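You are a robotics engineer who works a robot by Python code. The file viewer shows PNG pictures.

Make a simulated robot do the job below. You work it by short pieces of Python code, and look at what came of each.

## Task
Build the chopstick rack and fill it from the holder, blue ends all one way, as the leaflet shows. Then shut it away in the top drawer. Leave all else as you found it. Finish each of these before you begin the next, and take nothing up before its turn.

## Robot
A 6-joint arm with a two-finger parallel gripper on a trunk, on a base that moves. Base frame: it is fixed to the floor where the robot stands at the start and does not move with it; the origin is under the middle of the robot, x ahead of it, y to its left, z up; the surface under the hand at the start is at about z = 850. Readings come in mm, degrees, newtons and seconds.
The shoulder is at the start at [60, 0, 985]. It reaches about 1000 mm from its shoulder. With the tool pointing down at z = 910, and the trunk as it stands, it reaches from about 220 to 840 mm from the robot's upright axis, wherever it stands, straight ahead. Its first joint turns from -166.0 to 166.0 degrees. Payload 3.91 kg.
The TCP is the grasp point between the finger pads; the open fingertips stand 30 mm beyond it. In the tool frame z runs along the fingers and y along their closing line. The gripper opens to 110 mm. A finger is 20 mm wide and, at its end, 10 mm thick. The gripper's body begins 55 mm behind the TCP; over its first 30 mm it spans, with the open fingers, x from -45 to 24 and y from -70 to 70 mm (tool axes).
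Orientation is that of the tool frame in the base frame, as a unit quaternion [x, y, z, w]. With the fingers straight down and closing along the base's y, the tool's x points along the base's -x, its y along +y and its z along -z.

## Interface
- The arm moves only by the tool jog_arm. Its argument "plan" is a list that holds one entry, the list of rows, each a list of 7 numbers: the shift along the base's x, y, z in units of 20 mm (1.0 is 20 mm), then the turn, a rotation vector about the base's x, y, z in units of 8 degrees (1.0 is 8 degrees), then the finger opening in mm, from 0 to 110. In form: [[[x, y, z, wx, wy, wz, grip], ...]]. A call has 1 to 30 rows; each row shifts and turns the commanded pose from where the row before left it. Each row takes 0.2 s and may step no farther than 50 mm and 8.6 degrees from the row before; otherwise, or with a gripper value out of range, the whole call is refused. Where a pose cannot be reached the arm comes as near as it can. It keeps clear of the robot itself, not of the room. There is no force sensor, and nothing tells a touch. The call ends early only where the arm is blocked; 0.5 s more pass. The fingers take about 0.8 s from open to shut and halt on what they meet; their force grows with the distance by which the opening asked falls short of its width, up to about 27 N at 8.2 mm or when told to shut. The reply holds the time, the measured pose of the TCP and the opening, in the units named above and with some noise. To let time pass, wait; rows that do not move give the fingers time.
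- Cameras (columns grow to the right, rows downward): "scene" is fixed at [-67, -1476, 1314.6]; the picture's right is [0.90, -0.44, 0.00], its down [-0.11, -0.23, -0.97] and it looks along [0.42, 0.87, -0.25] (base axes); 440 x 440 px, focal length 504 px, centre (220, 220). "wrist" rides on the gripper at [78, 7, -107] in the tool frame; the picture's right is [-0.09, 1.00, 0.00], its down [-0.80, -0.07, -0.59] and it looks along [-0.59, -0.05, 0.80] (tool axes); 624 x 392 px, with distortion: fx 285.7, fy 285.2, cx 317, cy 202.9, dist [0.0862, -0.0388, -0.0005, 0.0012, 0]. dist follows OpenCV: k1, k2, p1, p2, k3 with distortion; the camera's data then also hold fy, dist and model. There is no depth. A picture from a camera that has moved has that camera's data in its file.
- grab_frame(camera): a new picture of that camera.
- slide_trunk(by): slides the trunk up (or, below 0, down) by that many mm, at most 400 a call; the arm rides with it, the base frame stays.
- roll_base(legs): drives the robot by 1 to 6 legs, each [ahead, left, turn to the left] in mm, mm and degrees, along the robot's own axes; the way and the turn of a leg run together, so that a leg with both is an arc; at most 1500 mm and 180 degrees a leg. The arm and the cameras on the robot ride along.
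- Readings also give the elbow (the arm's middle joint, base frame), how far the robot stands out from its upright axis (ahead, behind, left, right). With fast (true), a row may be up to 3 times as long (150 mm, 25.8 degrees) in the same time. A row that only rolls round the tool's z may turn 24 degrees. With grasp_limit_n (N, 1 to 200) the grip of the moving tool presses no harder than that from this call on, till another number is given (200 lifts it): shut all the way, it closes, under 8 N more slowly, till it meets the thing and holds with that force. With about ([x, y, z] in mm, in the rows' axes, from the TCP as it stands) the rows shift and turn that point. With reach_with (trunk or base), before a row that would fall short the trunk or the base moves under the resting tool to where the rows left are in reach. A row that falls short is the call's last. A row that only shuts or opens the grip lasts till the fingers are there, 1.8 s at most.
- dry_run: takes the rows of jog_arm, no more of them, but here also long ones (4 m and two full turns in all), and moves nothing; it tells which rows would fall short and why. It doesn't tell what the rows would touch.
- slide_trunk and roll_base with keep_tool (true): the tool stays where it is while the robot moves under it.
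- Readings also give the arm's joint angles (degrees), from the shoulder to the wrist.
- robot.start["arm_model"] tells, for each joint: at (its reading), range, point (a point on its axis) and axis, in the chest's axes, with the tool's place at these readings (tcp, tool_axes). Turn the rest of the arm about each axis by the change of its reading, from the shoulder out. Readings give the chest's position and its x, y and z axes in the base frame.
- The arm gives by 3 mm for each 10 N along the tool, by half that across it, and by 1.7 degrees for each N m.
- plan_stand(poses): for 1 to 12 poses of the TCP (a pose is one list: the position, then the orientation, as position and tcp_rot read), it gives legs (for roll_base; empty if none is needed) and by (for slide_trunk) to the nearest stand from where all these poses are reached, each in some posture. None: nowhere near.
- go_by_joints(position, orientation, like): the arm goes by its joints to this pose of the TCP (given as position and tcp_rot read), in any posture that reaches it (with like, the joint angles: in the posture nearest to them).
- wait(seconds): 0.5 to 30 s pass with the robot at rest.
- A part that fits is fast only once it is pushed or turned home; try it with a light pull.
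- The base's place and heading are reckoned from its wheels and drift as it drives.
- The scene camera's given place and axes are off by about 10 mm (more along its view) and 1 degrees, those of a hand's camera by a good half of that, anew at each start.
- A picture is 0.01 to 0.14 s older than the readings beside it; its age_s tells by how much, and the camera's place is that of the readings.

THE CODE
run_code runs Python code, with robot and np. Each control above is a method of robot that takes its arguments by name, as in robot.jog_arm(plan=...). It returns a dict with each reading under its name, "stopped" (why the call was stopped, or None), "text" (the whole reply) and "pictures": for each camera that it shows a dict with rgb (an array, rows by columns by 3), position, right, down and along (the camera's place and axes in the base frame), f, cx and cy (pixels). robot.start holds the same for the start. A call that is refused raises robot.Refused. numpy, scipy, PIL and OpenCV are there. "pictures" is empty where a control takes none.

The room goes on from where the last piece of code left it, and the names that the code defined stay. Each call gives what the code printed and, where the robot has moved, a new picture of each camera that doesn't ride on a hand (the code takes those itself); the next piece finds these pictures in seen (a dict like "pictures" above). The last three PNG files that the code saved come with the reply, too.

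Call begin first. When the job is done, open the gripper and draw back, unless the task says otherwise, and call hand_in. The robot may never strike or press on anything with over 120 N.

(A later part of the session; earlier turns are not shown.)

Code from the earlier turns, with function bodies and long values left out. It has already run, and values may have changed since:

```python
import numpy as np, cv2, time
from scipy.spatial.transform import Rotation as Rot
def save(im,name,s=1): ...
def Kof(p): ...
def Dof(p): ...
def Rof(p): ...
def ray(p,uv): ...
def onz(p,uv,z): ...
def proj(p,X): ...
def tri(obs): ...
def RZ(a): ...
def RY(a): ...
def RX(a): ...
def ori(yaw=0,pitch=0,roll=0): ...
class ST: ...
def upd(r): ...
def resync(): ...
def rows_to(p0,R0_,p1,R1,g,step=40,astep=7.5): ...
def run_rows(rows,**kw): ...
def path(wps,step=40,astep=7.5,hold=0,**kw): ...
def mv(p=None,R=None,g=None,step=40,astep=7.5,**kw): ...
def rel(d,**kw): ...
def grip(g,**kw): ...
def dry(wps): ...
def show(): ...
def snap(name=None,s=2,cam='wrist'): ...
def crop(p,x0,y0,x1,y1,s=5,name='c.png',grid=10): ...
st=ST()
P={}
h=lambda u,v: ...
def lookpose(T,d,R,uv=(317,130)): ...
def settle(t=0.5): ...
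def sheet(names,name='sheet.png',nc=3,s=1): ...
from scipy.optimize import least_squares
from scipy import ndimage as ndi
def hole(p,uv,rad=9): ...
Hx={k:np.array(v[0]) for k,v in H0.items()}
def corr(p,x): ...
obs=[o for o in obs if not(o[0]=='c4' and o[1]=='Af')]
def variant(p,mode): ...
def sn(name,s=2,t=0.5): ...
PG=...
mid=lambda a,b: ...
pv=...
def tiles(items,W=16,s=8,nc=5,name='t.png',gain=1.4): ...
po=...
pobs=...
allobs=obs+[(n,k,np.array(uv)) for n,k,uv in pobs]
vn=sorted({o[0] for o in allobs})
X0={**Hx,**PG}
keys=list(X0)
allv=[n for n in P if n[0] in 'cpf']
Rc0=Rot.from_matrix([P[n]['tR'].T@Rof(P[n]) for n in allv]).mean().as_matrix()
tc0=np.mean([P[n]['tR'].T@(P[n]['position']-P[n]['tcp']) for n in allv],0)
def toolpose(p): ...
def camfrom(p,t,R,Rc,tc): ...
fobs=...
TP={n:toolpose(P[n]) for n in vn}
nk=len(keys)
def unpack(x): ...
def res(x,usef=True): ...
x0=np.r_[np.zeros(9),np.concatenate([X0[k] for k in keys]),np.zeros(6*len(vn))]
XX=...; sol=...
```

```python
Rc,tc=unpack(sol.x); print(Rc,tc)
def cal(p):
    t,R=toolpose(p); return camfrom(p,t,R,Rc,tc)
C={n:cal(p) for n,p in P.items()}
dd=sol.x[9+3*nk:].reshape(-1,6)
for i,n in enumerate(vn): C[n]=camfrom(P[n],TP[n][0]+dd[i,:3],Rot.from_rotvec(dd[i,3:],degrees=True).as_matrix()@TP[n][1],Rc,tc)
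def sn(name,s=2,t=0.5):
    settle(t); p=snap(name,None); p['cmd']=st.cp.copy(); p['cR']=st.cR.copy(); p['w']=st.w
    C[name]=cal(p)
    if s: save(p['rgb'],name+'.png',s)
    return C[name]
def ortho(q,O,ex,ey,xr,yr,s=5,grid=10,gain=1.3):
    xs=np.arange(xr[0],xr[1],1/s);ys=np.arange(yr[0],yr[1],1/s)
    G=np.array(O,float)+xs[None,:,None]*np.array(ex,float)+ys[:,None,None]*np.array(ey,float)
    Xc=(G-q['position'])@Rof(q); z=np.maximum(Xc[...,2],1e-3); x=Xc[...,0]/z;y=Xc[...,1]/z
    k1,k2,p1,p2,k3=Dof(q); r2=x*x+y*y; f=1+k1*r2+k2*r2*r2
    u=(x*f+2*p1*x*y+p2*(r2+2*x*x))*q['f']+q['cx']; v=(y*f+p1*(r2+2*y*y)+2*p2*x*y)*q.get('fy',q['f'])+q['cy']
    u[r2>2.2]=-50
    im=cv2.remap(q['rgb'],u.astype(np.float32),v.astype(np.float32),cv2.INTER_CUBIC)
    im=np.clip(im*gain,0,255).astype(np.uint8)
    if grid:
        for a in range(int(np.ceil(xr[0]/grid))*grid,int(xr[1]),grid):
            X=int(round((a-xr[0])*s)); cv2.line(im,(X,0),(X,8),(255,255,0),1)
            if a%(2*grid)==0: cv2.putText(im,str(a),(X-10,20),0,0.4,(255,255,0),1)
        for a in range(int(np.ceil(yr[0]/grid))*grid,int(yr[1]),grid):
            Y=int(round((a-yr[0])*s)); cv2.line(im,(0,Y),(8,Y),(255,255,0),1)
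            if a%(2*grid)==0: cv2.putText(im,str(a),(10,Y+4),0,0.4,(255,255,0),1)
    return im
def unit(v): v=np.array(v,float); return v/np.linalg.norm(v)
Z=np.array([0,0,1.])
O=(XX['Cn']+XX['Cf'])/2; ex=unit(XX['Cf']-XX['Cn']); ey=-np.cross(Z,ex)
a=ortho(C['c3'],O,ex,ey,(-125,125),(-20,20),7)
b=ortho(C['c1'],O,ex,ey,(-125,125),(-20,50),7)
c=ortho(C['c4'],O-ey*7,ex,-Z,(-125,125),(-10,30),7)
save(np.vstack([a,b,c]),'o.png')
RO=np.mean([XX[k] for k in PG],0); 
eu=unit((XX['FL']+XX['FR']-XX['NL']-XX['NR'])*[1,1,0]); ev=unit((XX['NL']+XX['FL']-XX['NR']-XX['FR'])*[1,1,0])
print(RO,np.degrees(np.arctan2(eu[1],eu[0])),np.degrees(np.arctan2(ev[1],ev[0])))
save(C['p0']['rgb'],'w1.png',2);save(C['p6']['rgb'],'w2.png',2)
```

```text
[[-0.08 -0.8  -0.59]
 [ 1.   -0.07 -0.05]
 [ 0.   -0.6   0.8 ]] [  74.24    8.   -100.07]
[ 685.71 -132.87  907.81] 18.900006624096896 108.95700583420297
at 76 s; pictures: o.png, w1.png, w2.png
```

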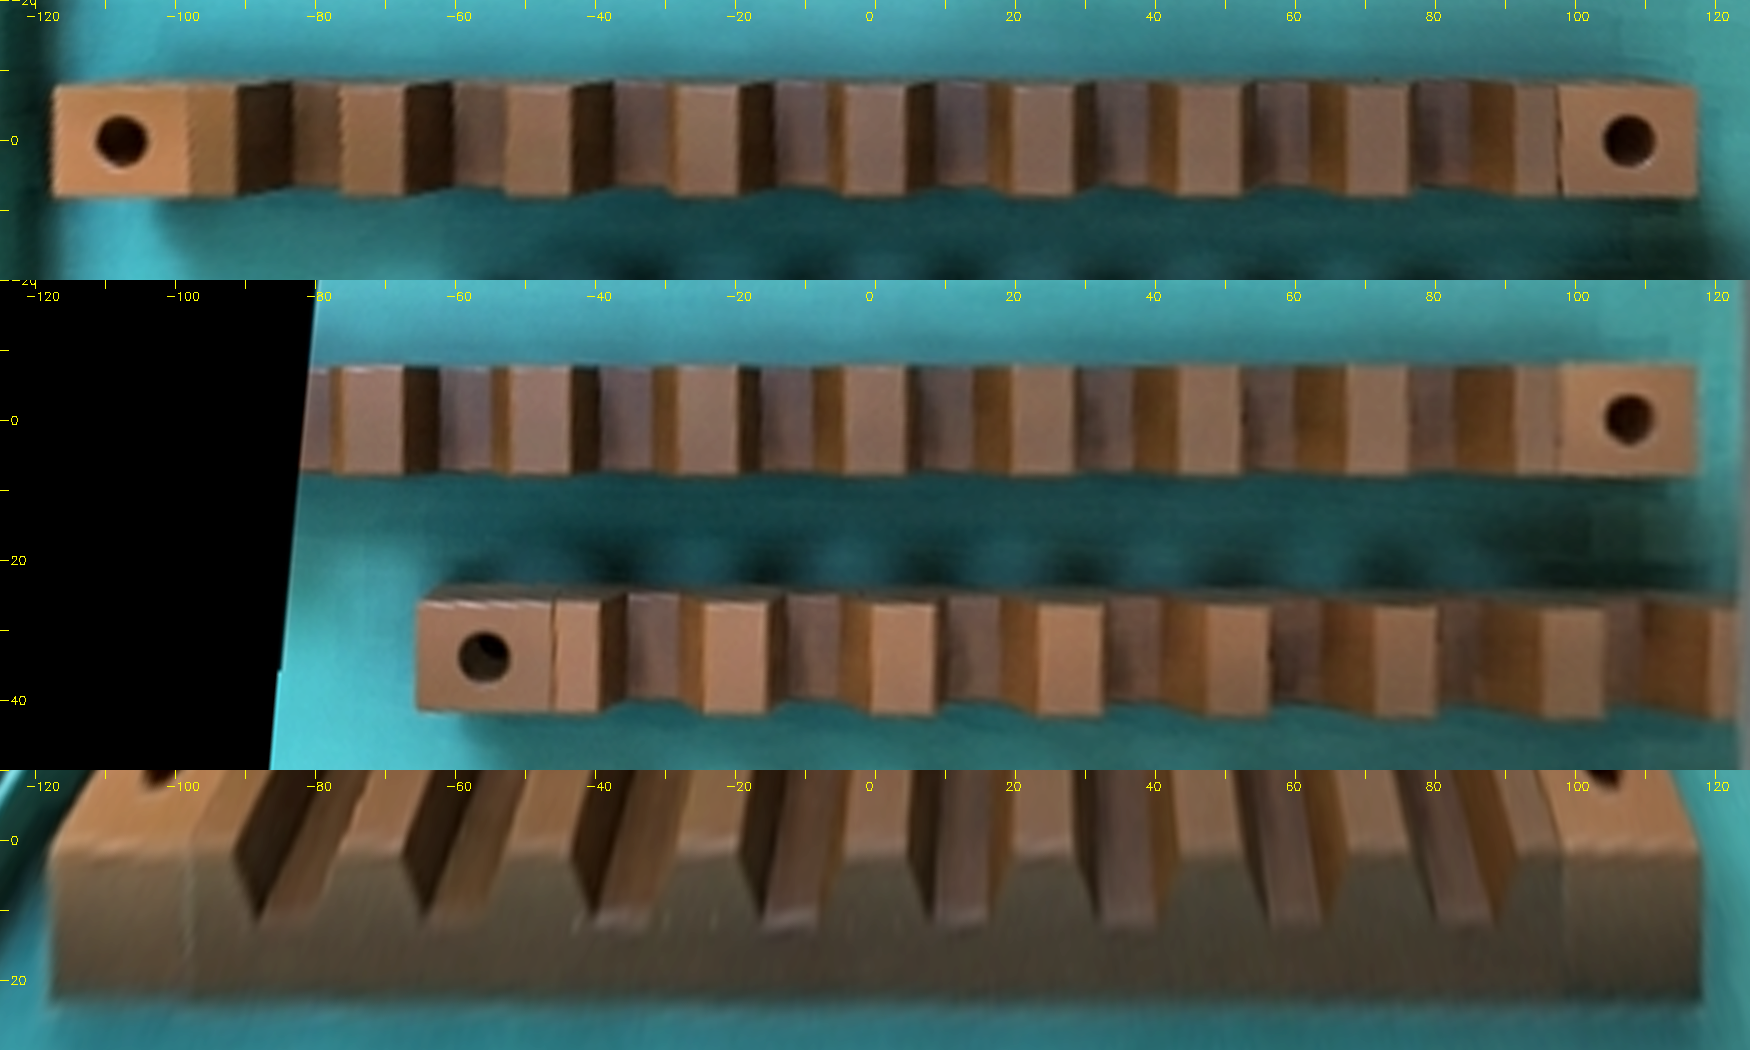

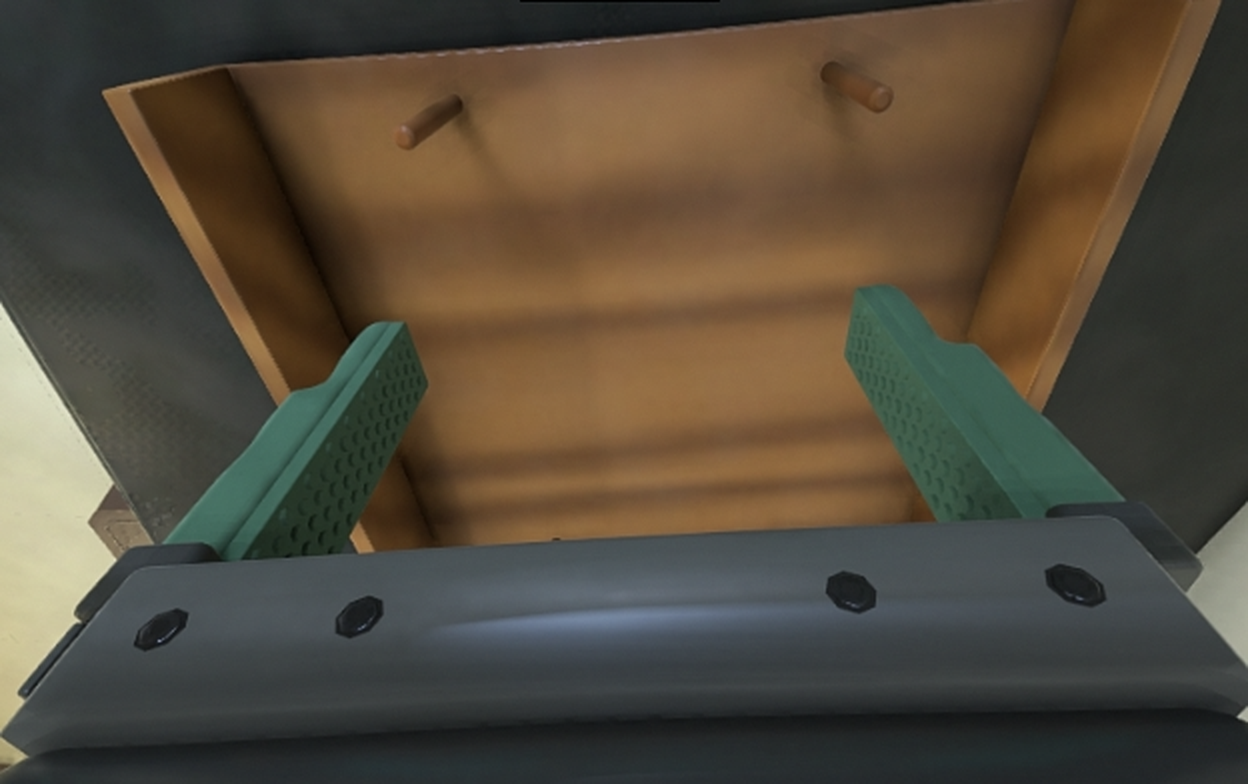

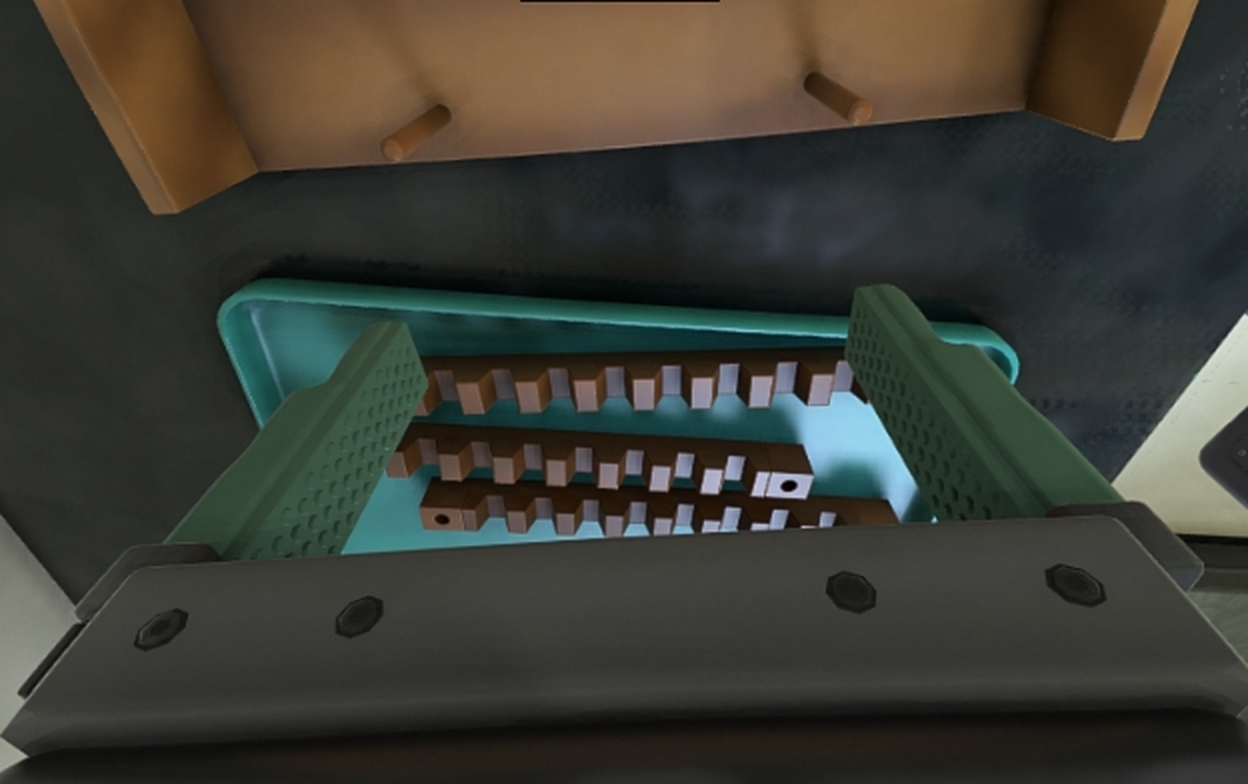

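```python
def rk(X): d=np.array(X)-RO; return np.array([d@eu,d@ev,X[2]])
def wr(u,v,z): return np.array([*(RO+eu*u+ev*v)[:2],z])
for n,o in dict(nearwall_top_in=[('p0',(131,91)),('p6',(1118,139))],nearwall_top_out=[('p0',(104,92)),('p6',(1141,137))],nearwall_floor=[('p0',(229,66)),('p6',(1026,109))],farwall_floor=[('p6',(257,171)),('p4',(957,266))],farwall_top=[('p6',(174,212)),('p4',(1010,322))]).items():
    X,e=tri([(C[a],h(*b)) for a,b in o]); print(n,rk(X),e)
O=np.array([600,150,876]);ex=np.array([np.cos(.19),np.sin(.19),0]);ey=-np.cross(Z,ex)
save(ortho(C['a3'],O,ex,ey,(-190,190),(-150,150),3),'o.png')
save(ortho(C['a2'],O,ex,ey,(-190,190),(-150,150),3),'o2.png')
```

```text
nearwall_top_in [-127.85  121.54  901.95] [array([-1.9,  0. ]), array([-1.7, -0.3])]
nearwall_top_out [-134.19  121.72  901.87] [array([-0.5,  0. ]), array([-0.5, -0.1])]
nearwall_floor [-128.05  122.1   857.2 ] [array([-1.2, -0. ]), array([-1.1, -0.2])]
farwall_floor [126.66 121.43 860.35] [array([ 0.2, -0.2]), array([0.1, 0.2])]
farwall_top [129.86 122.33 900.25] [array([ 0., -0.]), array([0., 0.])]
at 76 s; pictures: o.png, o2.png
```

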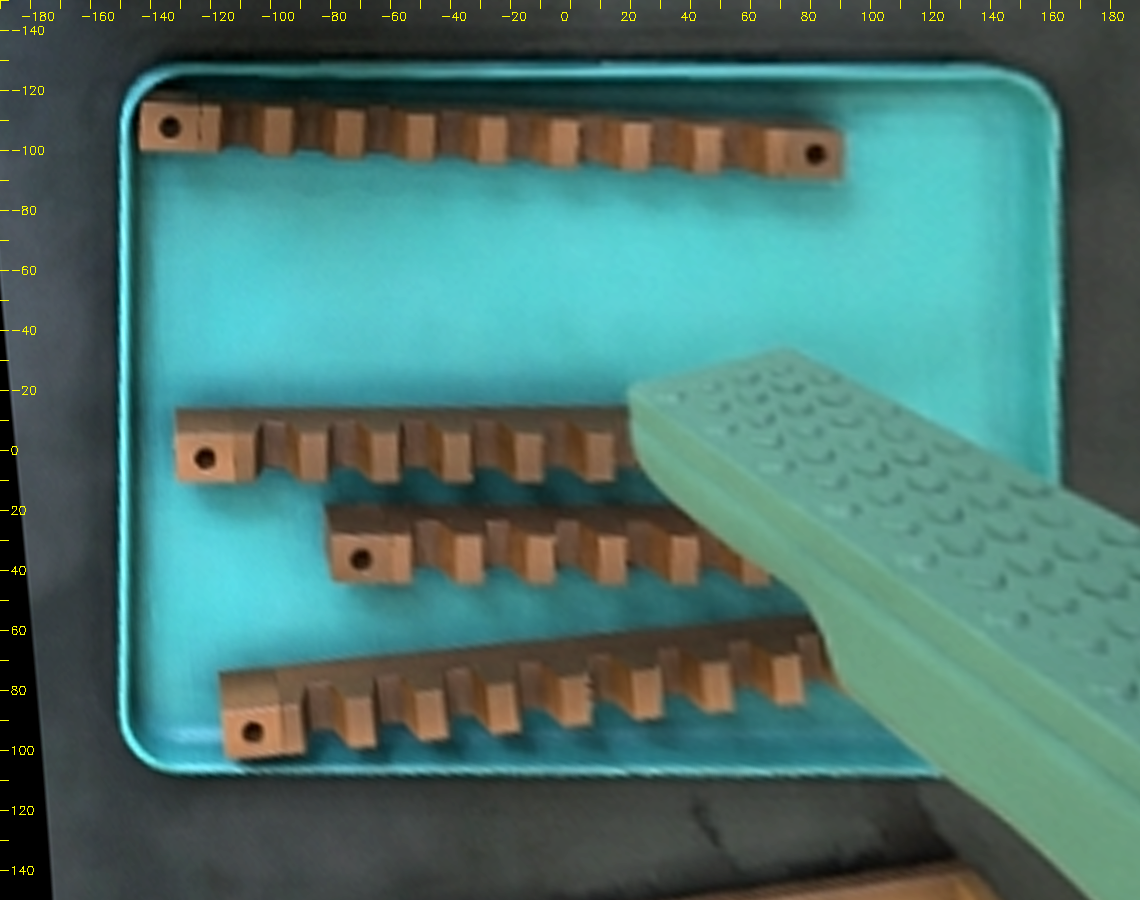

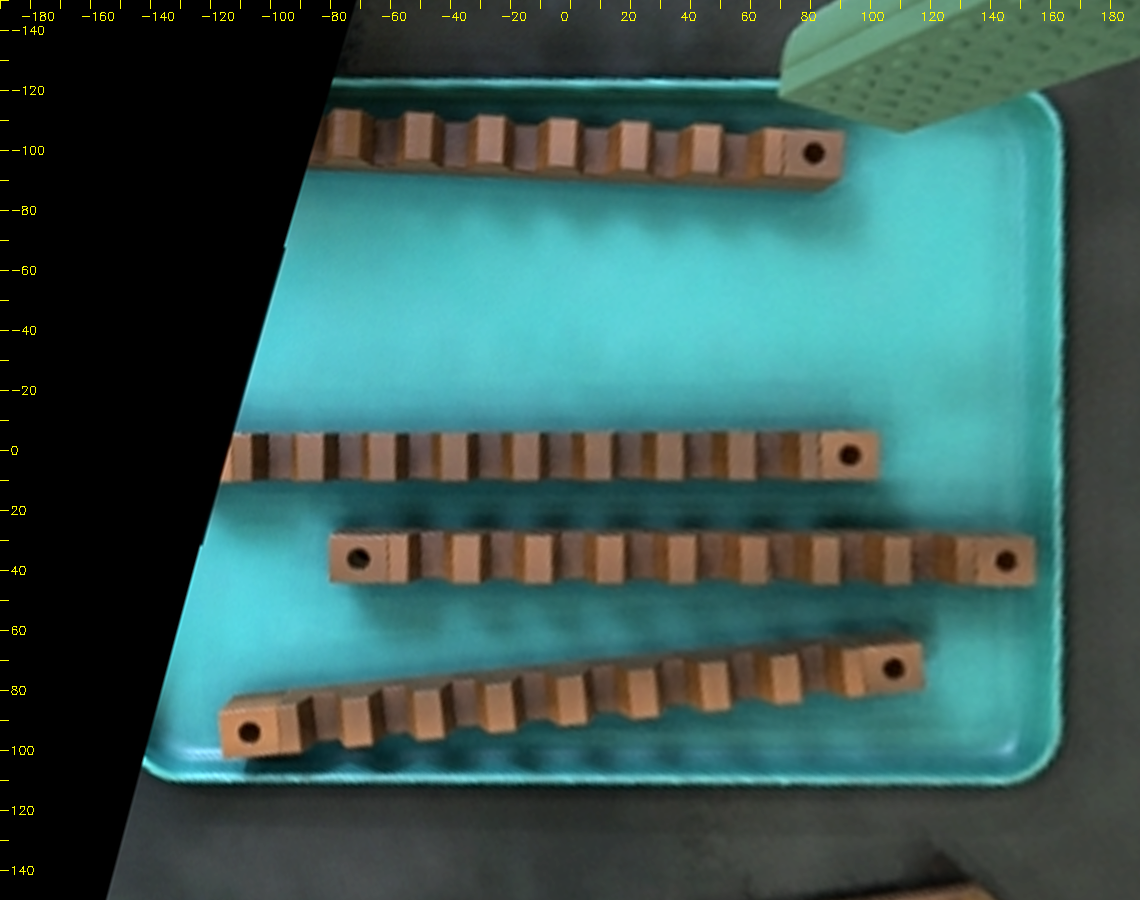

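```python
def bar_pose(k,off=48,z=891):
    a,b=XX[k+'n'],XX[k+'f']; d=unit((b-a)*[1,1,0]); c=(a+b)/2-d*off; c[2]=z
    return c,ori(np.degrees(np.arctan2(d[1],d[0])))
def toolcam(q): return camfrom(q,np.zeros(3),np.eye(3),Rc,tc)
def mark(q,pts,name,s=2,lines=()):
    im=cv2.resize(q['rgb'],None,fx=s,fy=s,interpolation=cv2.INTER_CUBIC)
    f=lambda X:tuple(int(round((a+.5)*s-.5)) for a in proj(q,X))
    for X in pts: cv2.drawMarker(im,f(X),(0,255,255),cv2.MARKER_CROSS,9,1)
    for A,B in lines:
        pp=[f(np.array(A)*(1-t)+np.array(B)*t) for t in np.linspace(0,1,12)]
        for a,b in zip(pp,pp[1:]): cv2.line(im,a,b,(255,0,255),1)
    save(im,name)
def err(q): return q['T']-st.cp, Rot.from_matrix(q['TR']@st.cR.T).as_rotvec(degrees=True)
c,R=bar_pose('C')
mv(c+[0,0,90],R,g=26); mv(c+[0,0,24],step=15)
q=sn('g',0); print(err(q),st.w)
mark(q,[XX['Cn'],XX['Bn']],'g.png')
print(hole(q,proj(q,XX['Cn'])),proj(q,XX['Cn']))
```

```text
(array([-0.67,  0.23, -0.07]), array([-0.56,  0.29,  0.22])) 26.1
None [302.17  34.38]
at 80 s; pictures: scene, g.png
```

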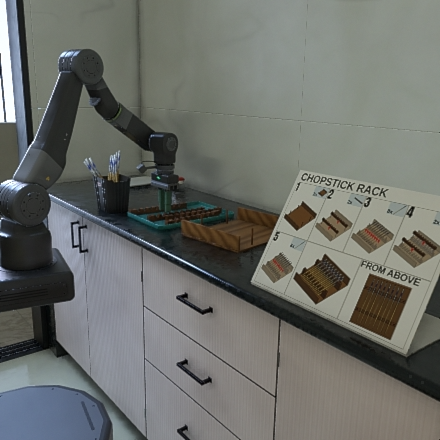

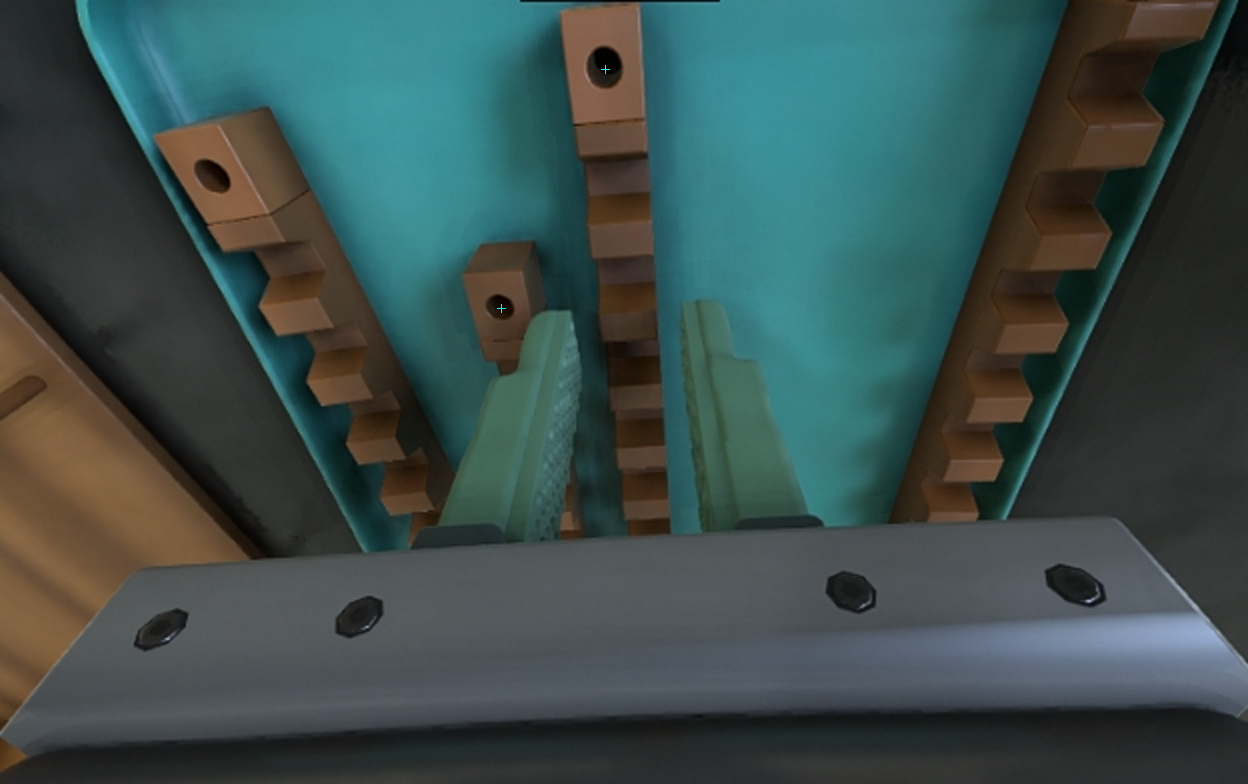

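```python
def servo(p,R,n=3,tol=0.7,atol=0.2,v=True):
    for i in range(n+1):
        q=sn('_',0); e=np.array(p)-q['T']; ea=Rot.from_matrix(R@q['TR'].T).as_rotvec(degrees=True)
        if v: print('  servo',e,ea)
        if i==n or (np.linalg.norm(e)<tol and np.linalg.norm(ea)<atol): return q
        mv(st.cp+0.7*e,Rot.from_rotvec(0.8*ea,degrees=True).as_matrix()@st.cR)
mv(c,step=8); servo(c,R,1)
print(grip(0)); q=sn('g0',0); print(err(q),st.w)
rel([0,0,50],step=10); q=sn('g1',2); print(err(q),st.w)
```

```text
servo [ 1.33  0.49 -0.39] [ 0.51 -0.19 -0.26]
  servo [-0.28 -0.94 -0.45] [ 0.03 -0.01 -0.24]
15.2
(array([-0.96, -0.72,  0.21]), array([-0.11,  0.  ,  0.51])) 15.2
(array([ 0.15, -0.51, -0.98]), array([-0.02, -0.  ,  0.48])) 15.2
at 86 s; pictures: scene, g1.png
```

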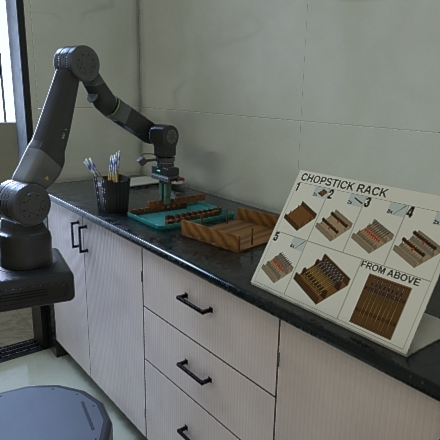

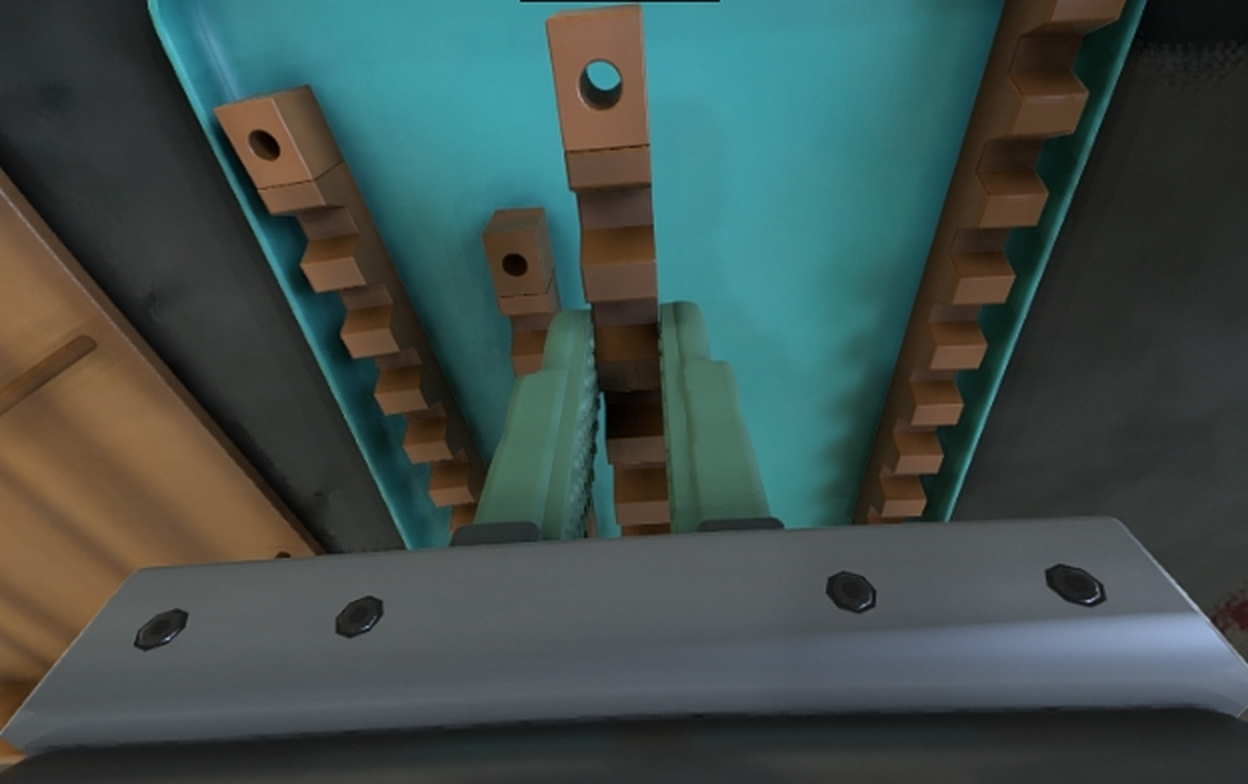

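```python
def inhand(n,z=15,s=8):
    im=ortho(toolcam(C[n]),(0,0,z),(1,0,0),(0,-1,0),(-70,80),(-16,16),s,gain=1.7)
    for y in (-8,8):
        for x in range(0,im.shape[1],12): im[int((y+16)*s),x:x+3]=(255,0,255)
    for x in [-52.5,-43.5,-28.5,-19.5,-4.5,4.5,19.5,28.5,43.5,60,70]:
        im[16*s-6:16*s+6,int((x+70)*s)]=(0,255,255)
    return im
save(np.vstack([inhand('g0'),inhand('g1')]),'o.png')
q=C['g0']; print((XX['Cn']-q['T'])@q['TR'],(XX['Cf']-q['T'])@q['TR'])
```

```text
[59.54  0.61 14.23] [-155.64   -0.53   15.21]
at 86 s; pictures: o.png
```

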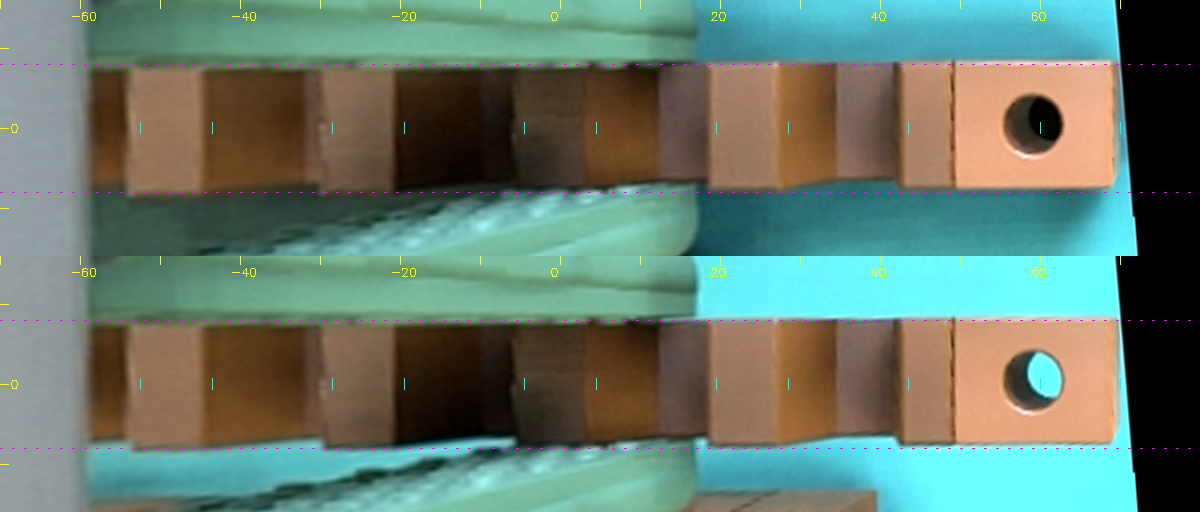

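```python
def measbar(n,z=15):
    s=10; im=ortho(toolcam(C[n]),(0,0,z),(1,0,0),(0,1,0),(-70,80),(-16,16),s,grid=0,gain=1).astype(float)
    Rr=ndi.gaussian_filter(im[...,0],1.5)
    ix=lambda x:int((x+70)*s)
    # hole by circle fit on rim gradient
    best=None
    def sc(x):
        a=np.linspace(0,2*np.pi,72,endpoint=False)
        f=lambda r: ndi.map_coordinates(Rr,[(x[1]+16+r*np.sin(a))*s,(x[0]+70+r*np.cos(a))*s],order=1)
        return -(f(x[2]+.35)-f(x[2]-.35)).mean()
    from scipy.optimize import minimize
    g=min(((sc((x,y,3.6)),x,y) for x in np.arange(54,66,.5) for y in np.arange(-2,2.1,.5)))
    hx=minimize(sc,[g[1],g[2],3.6],method='Nelder-Mead').x
    pts=[]
    for dx in [-108,-84,-36,-13,-5,0,5]:
        x=hx[0]+dx; pr=Rr[:,ix(x-1.5):ix(x+1.5)].mean(1); gr=np.gradient(pr)
        e=[]
        for sg in (1,-1):
            lo=int((16-sg*8-1.8)*s); w=np.clip(sg*gr[lo:lo+36],0,None)**3; e.append((lo+(w*np.arange(36)).sum()/(w.sum()+1e-9))/s-16)
        pts.append((x,*e))
    pts=np.array(pts); k=np.polyfit(pts[:,0],pts[:,1],1)
    print('hole',hx,'edge',pts[:,1],pts[:,2],'slope deg',np.degrees(k[0]).round(2))
    return hx,k[0]
measbar('g0');hx,sl=measbar('g1')
```

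```text
hole [59.07  0.5   3.7 ] edge [-8.16 -7.82 -7.69 -7.43 -7.5  -7.49 -7.46] [7.53 7.61 8.23 8.39 8.49 8.49 8.48] slope deg 0.33
hole [59.24  0.57  3.82] edge [-7.85 -7.79 -7.43 -7.26 -7.37 -7.28 -7.26] [7.52 7.5  8.53 8.5  8.59 8.59 8.55] slope deg 0.32
at 86 s; pictures: none, as the robot has not moved
```

```python
YAW=18.93
def place_pose(row,hx,sl,z):
    R=ori(YAW-90+np.degrees(sl)); c=(XX[row+'L']+XX[row+'R'])/2
    p=c-R@np.array([hx[0]-108,hx[1]-108*sl,0]); p[2]=z
    return p,R
p,R=place_pose('F',hx,sl,949);print(p)
path([(st.cp*[1,1,0]+[0,0,985],None),(p+[0,0,36],R)],step=30,astep=6)
mv(p,step=10); q=servo(p,R,3,0.6,0.15)
def barchk(q,row,hx,sl):
    for nm,x in (('L',hx[0]),('R',hx[0]-216)):
        X=q['T']+q['TR']@np.array([x,hx[1]+(x-hx[0])*sl,37]); print(nm,'hole-peg (u,v,z)',rk(X)-rk(XX[row+nm]))
barchk(q,'F',hx,sl)
mark(q,[XX['FL'],XX['NL']],'g.png'); tiles([(q,proj(q,XX[k]),k) for k in ('FL','NL')],W=20,s=10,nc=2)
```

```text
[726.47 -67.38 949.  ]
  servo [0.9  1.37 0.54] [ 0.1  -0.06 -0.24]
  servo [-0.06  0.47  0.02] [ 0.04 -0.04 -0.22]
  servo [-1.16 -0.27 -1.04] [ 0.02 -0.18  0.19]
  servo [-0.12  0.64  0.69] [-0.03 -0.16  0.28]
L hole-peg (u,v,z) [ 0.18 -0.75  3.69]
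R hole-peg (u,v,z) [-1.03 -0.43  3.67]
at 94 s; pictures: scene, g.png, t.png
```

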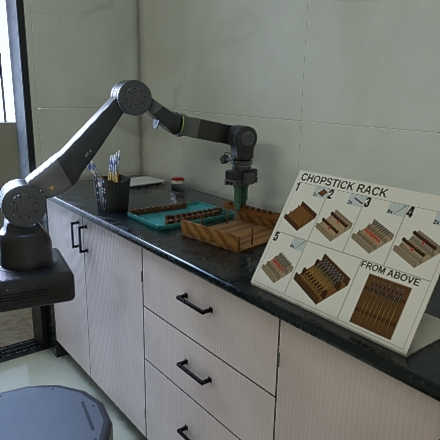

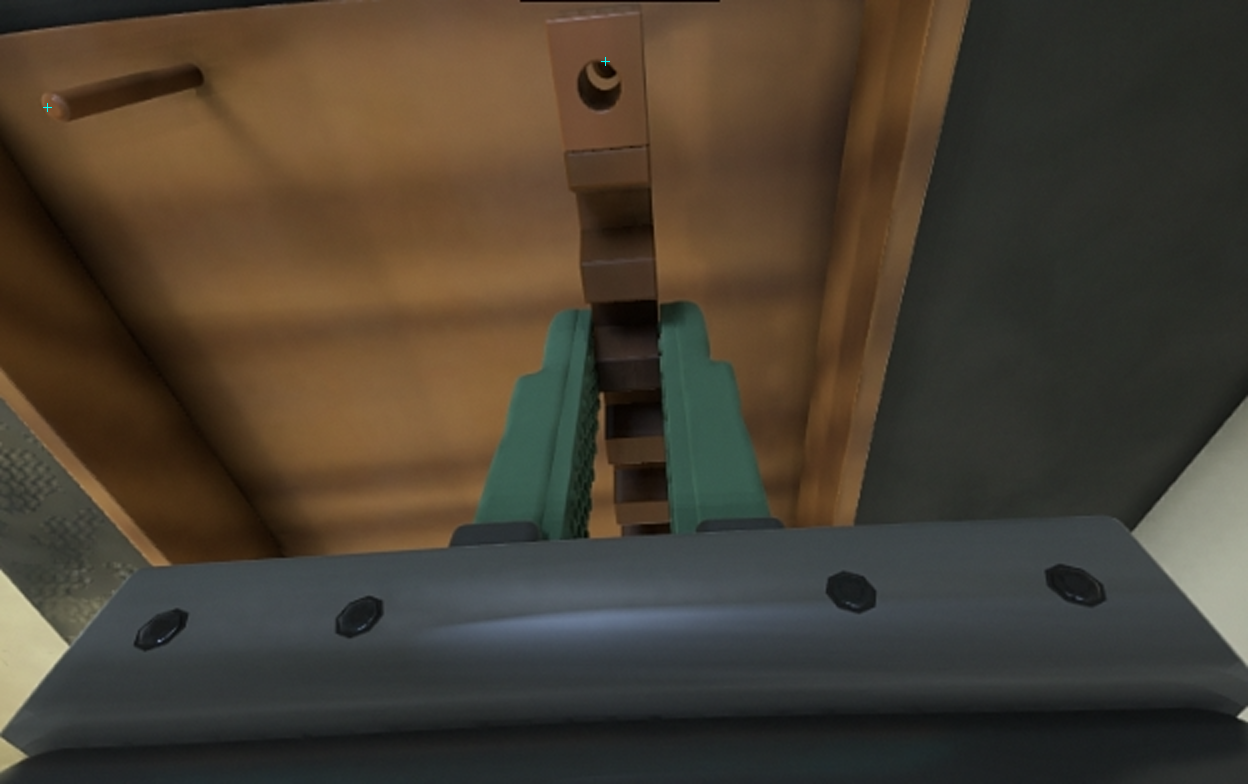

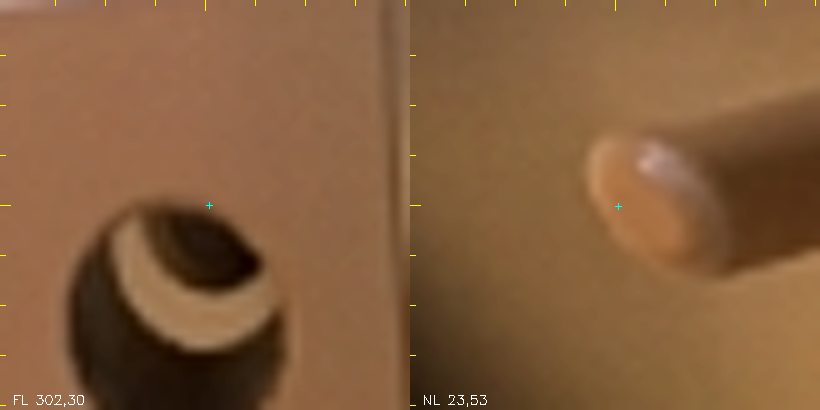

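```python
mv(st.cp+ev*1.0+eu*0.5+[0,0,-1.5],RZ(0.2)@st.cR); q=sn('h1',0); barchk(q,'F',hx,sl)
rel([0,0,-9],step=1.5); q2=sn('h2',2); barchk(q2,'F',hx,sl)
tiles([(a,proj(a,XX[k]),k) for a in (q,q2) for k in ('FL','NL')],W=20,s=8,nc=4)
save(np.vstack([inhand('g1'),inhand('h1'),inhand('h2')]),'o.png')
```

```text
L hole-peg (u,v,z) [0.36 1.09 2.41]
R hole-peg (u,v,z) [0.86 1.41 2.27]
L hole-peg (u,v,z) [-0.26  0.63 -7.05]
R hole-peg (u,v,z) [ 0.26  0.96 -6.64]
at 97 s; pictures: scene, h2.png, t.png, o.png
```

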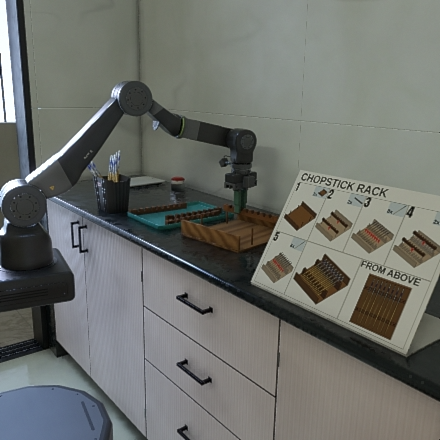

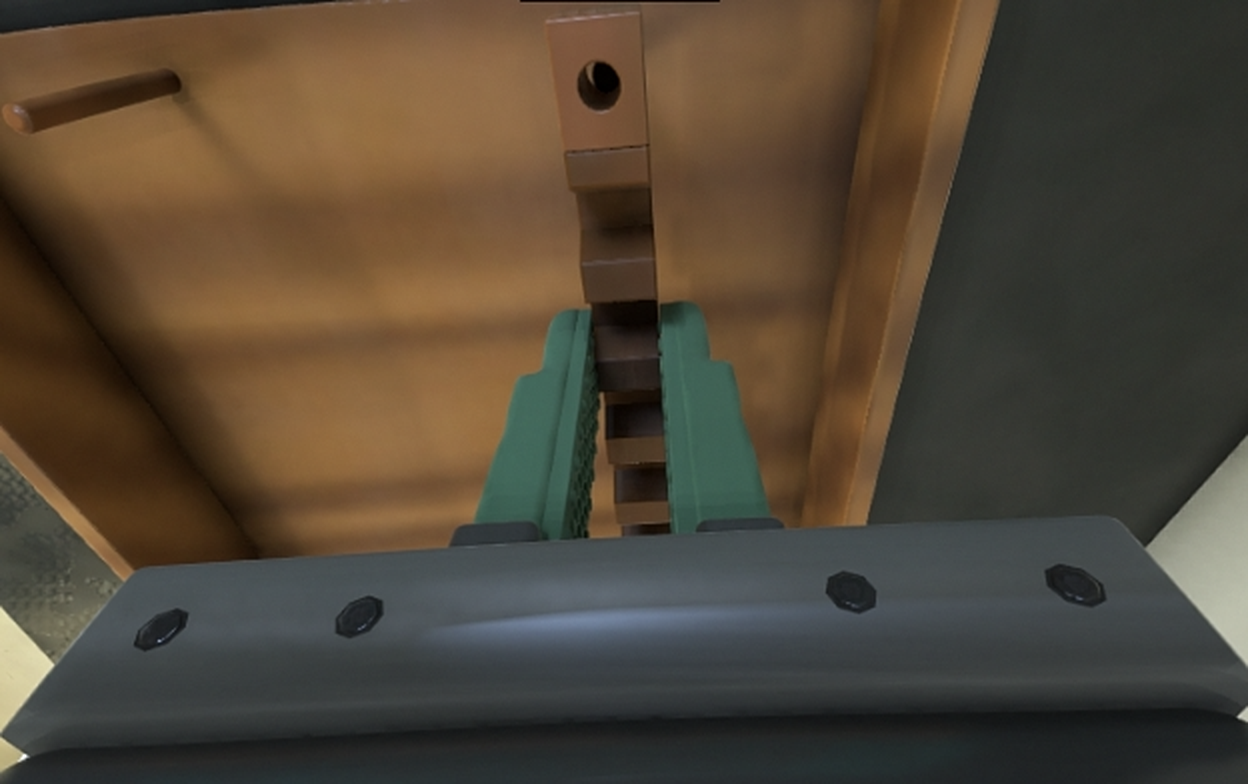

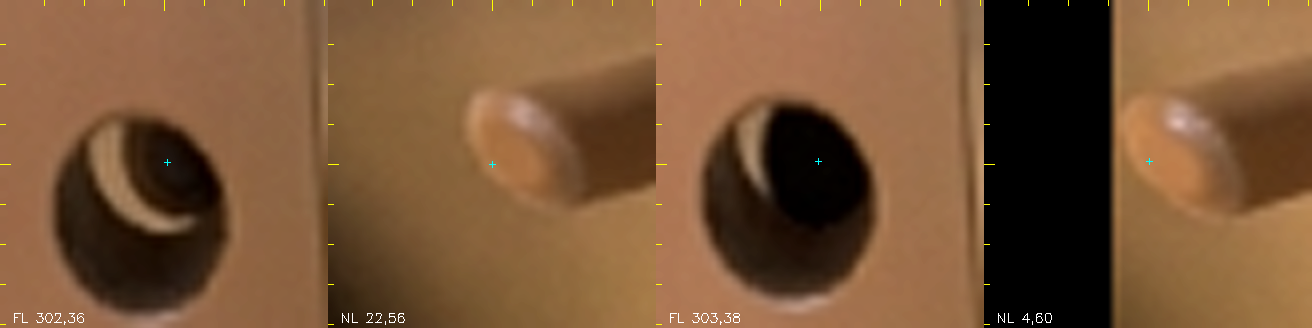

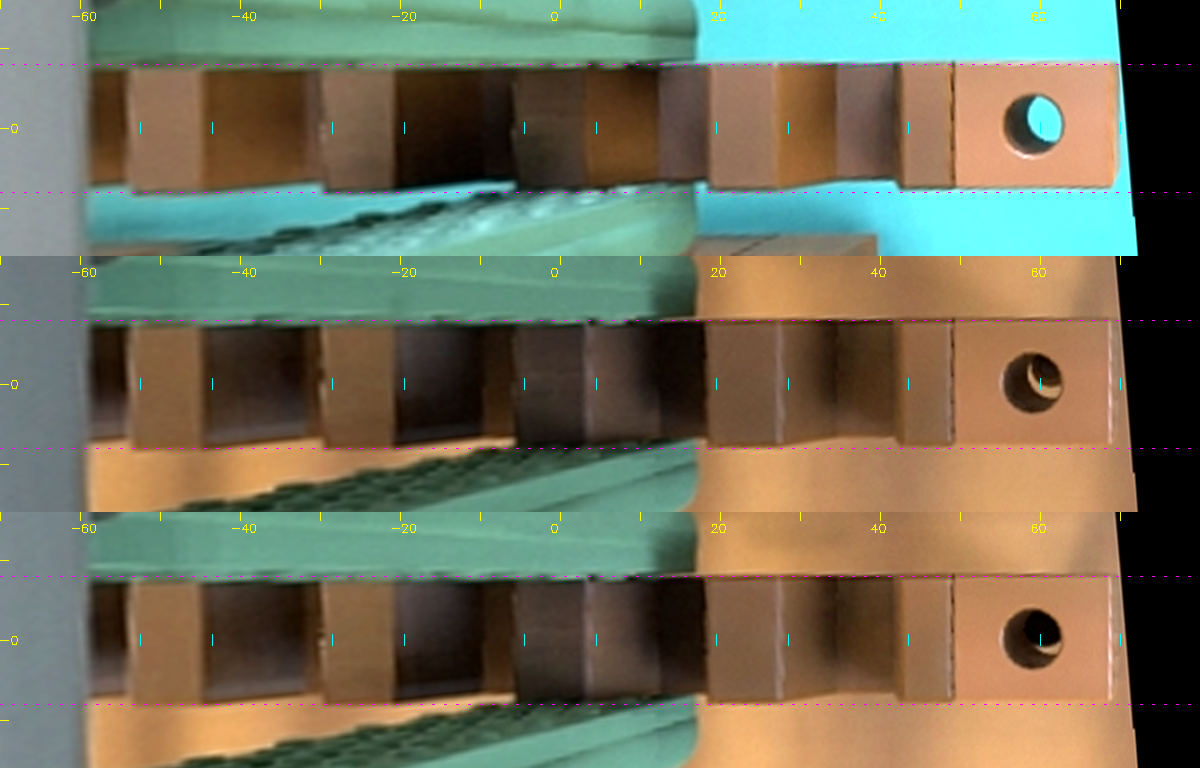

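```python
mv(st.cp*[1,1,0]+[0,0,896.5],step=4); q=sn('h3',0); barchk(q,'F',hx,sl); print(st.p)
grip(28); rel([0,0,70],step=15)
save(np.vstack([inhand('h2'),inhand('h3')]),'o.png')
v=(wr(30,0,880),230,ori(YAW,-5),(317,100)); mv(lookpose(*v),v[2],g=110); q=sn('k1',0)
mark(q,[XX[k] for k in PG],'g.png',lines=[(wr(52,-118,880),wr(52,118,880)),(wr(68,-118,880),wr(68,118,880)),(wr(52,-118,858),wr(52,118,858))])
```

```text
L hole-peg (u,v,z) [ -1.48   1.01 -48.57]
R hole-peg (u,v,z) [ -0.48   1.34 -48.42]
[725.4 -65.6 896.2]
at 107 s; pictures: scene, o.png, g.png
```

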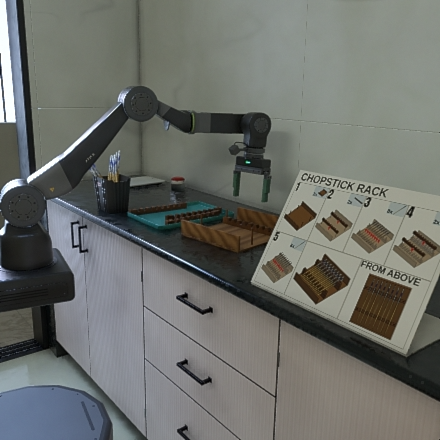

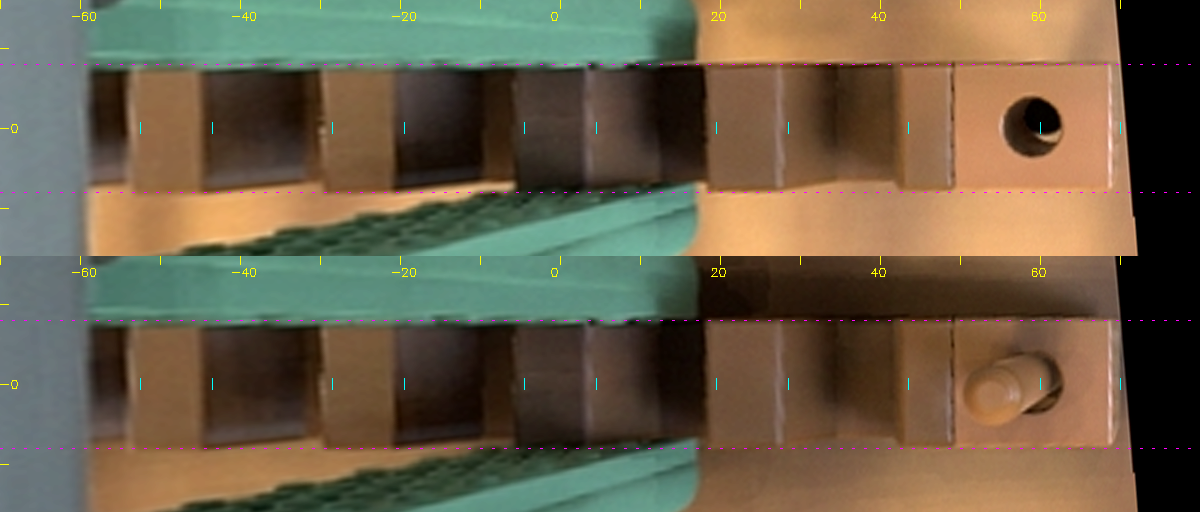

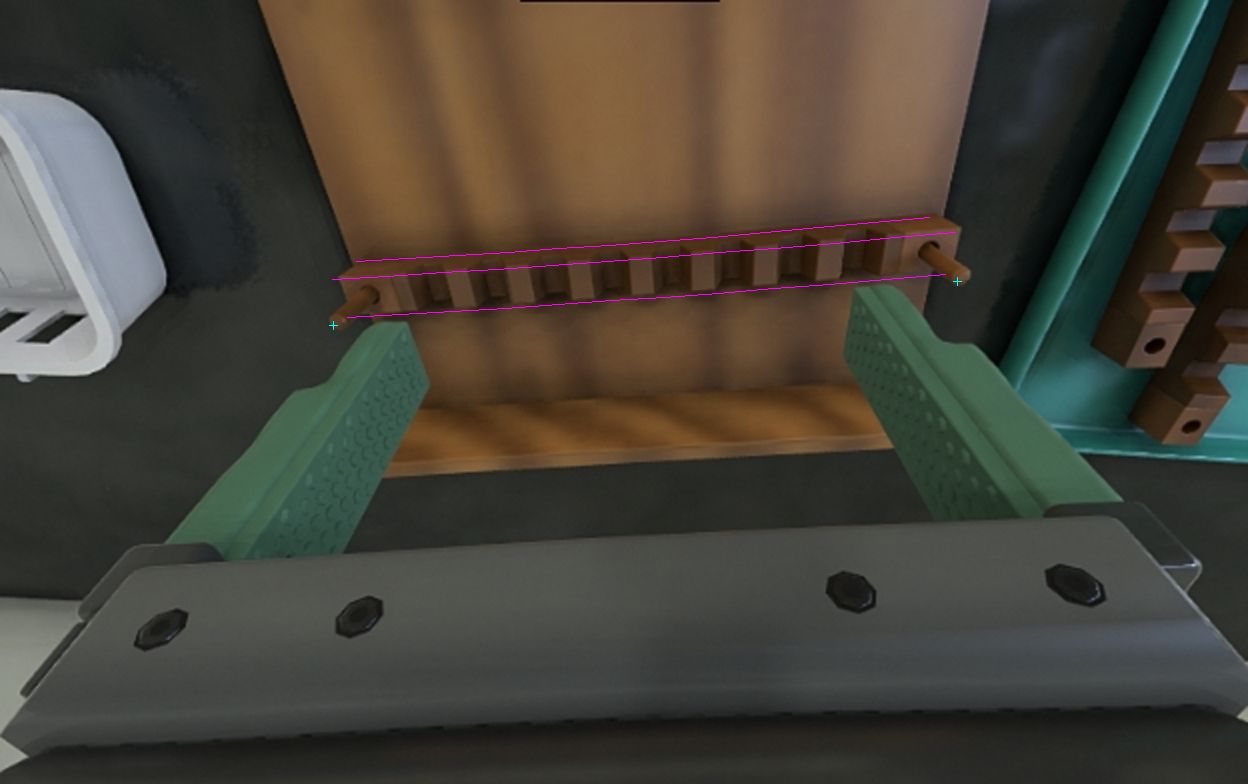

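```python
v=(wr(-60,0,908),190,ori(YAW,-5),(317,70)); mv(lookpose(*v),v[2]); q=sn('k2',0)
rel([0,0,15]); q2=sn('k3',0)
tiles([(a,proj(a,XX[k]),k) for a in (q,q2) for k in ('NR','NL')]+[(C['k1'],proj(C['k1'],XX[k]),k) for k in ('FR','FL')],W=12,s=12,nc=4)
c,R=bar_pose('B')
mv(c+[0,0,90],R,g=28); mv(c+[0,0,24],step=15)
q=sn('g',0); print(err(q),st.w)
mark(q,[XX['An'],XX['Bn']],'g.png')
```

```text
(array([-0.71, -1.59,  0.13]), array([-0.27, -0.06,  0.34])) 28.1
at 114 s; pictures: scene, t.png, g.png
```

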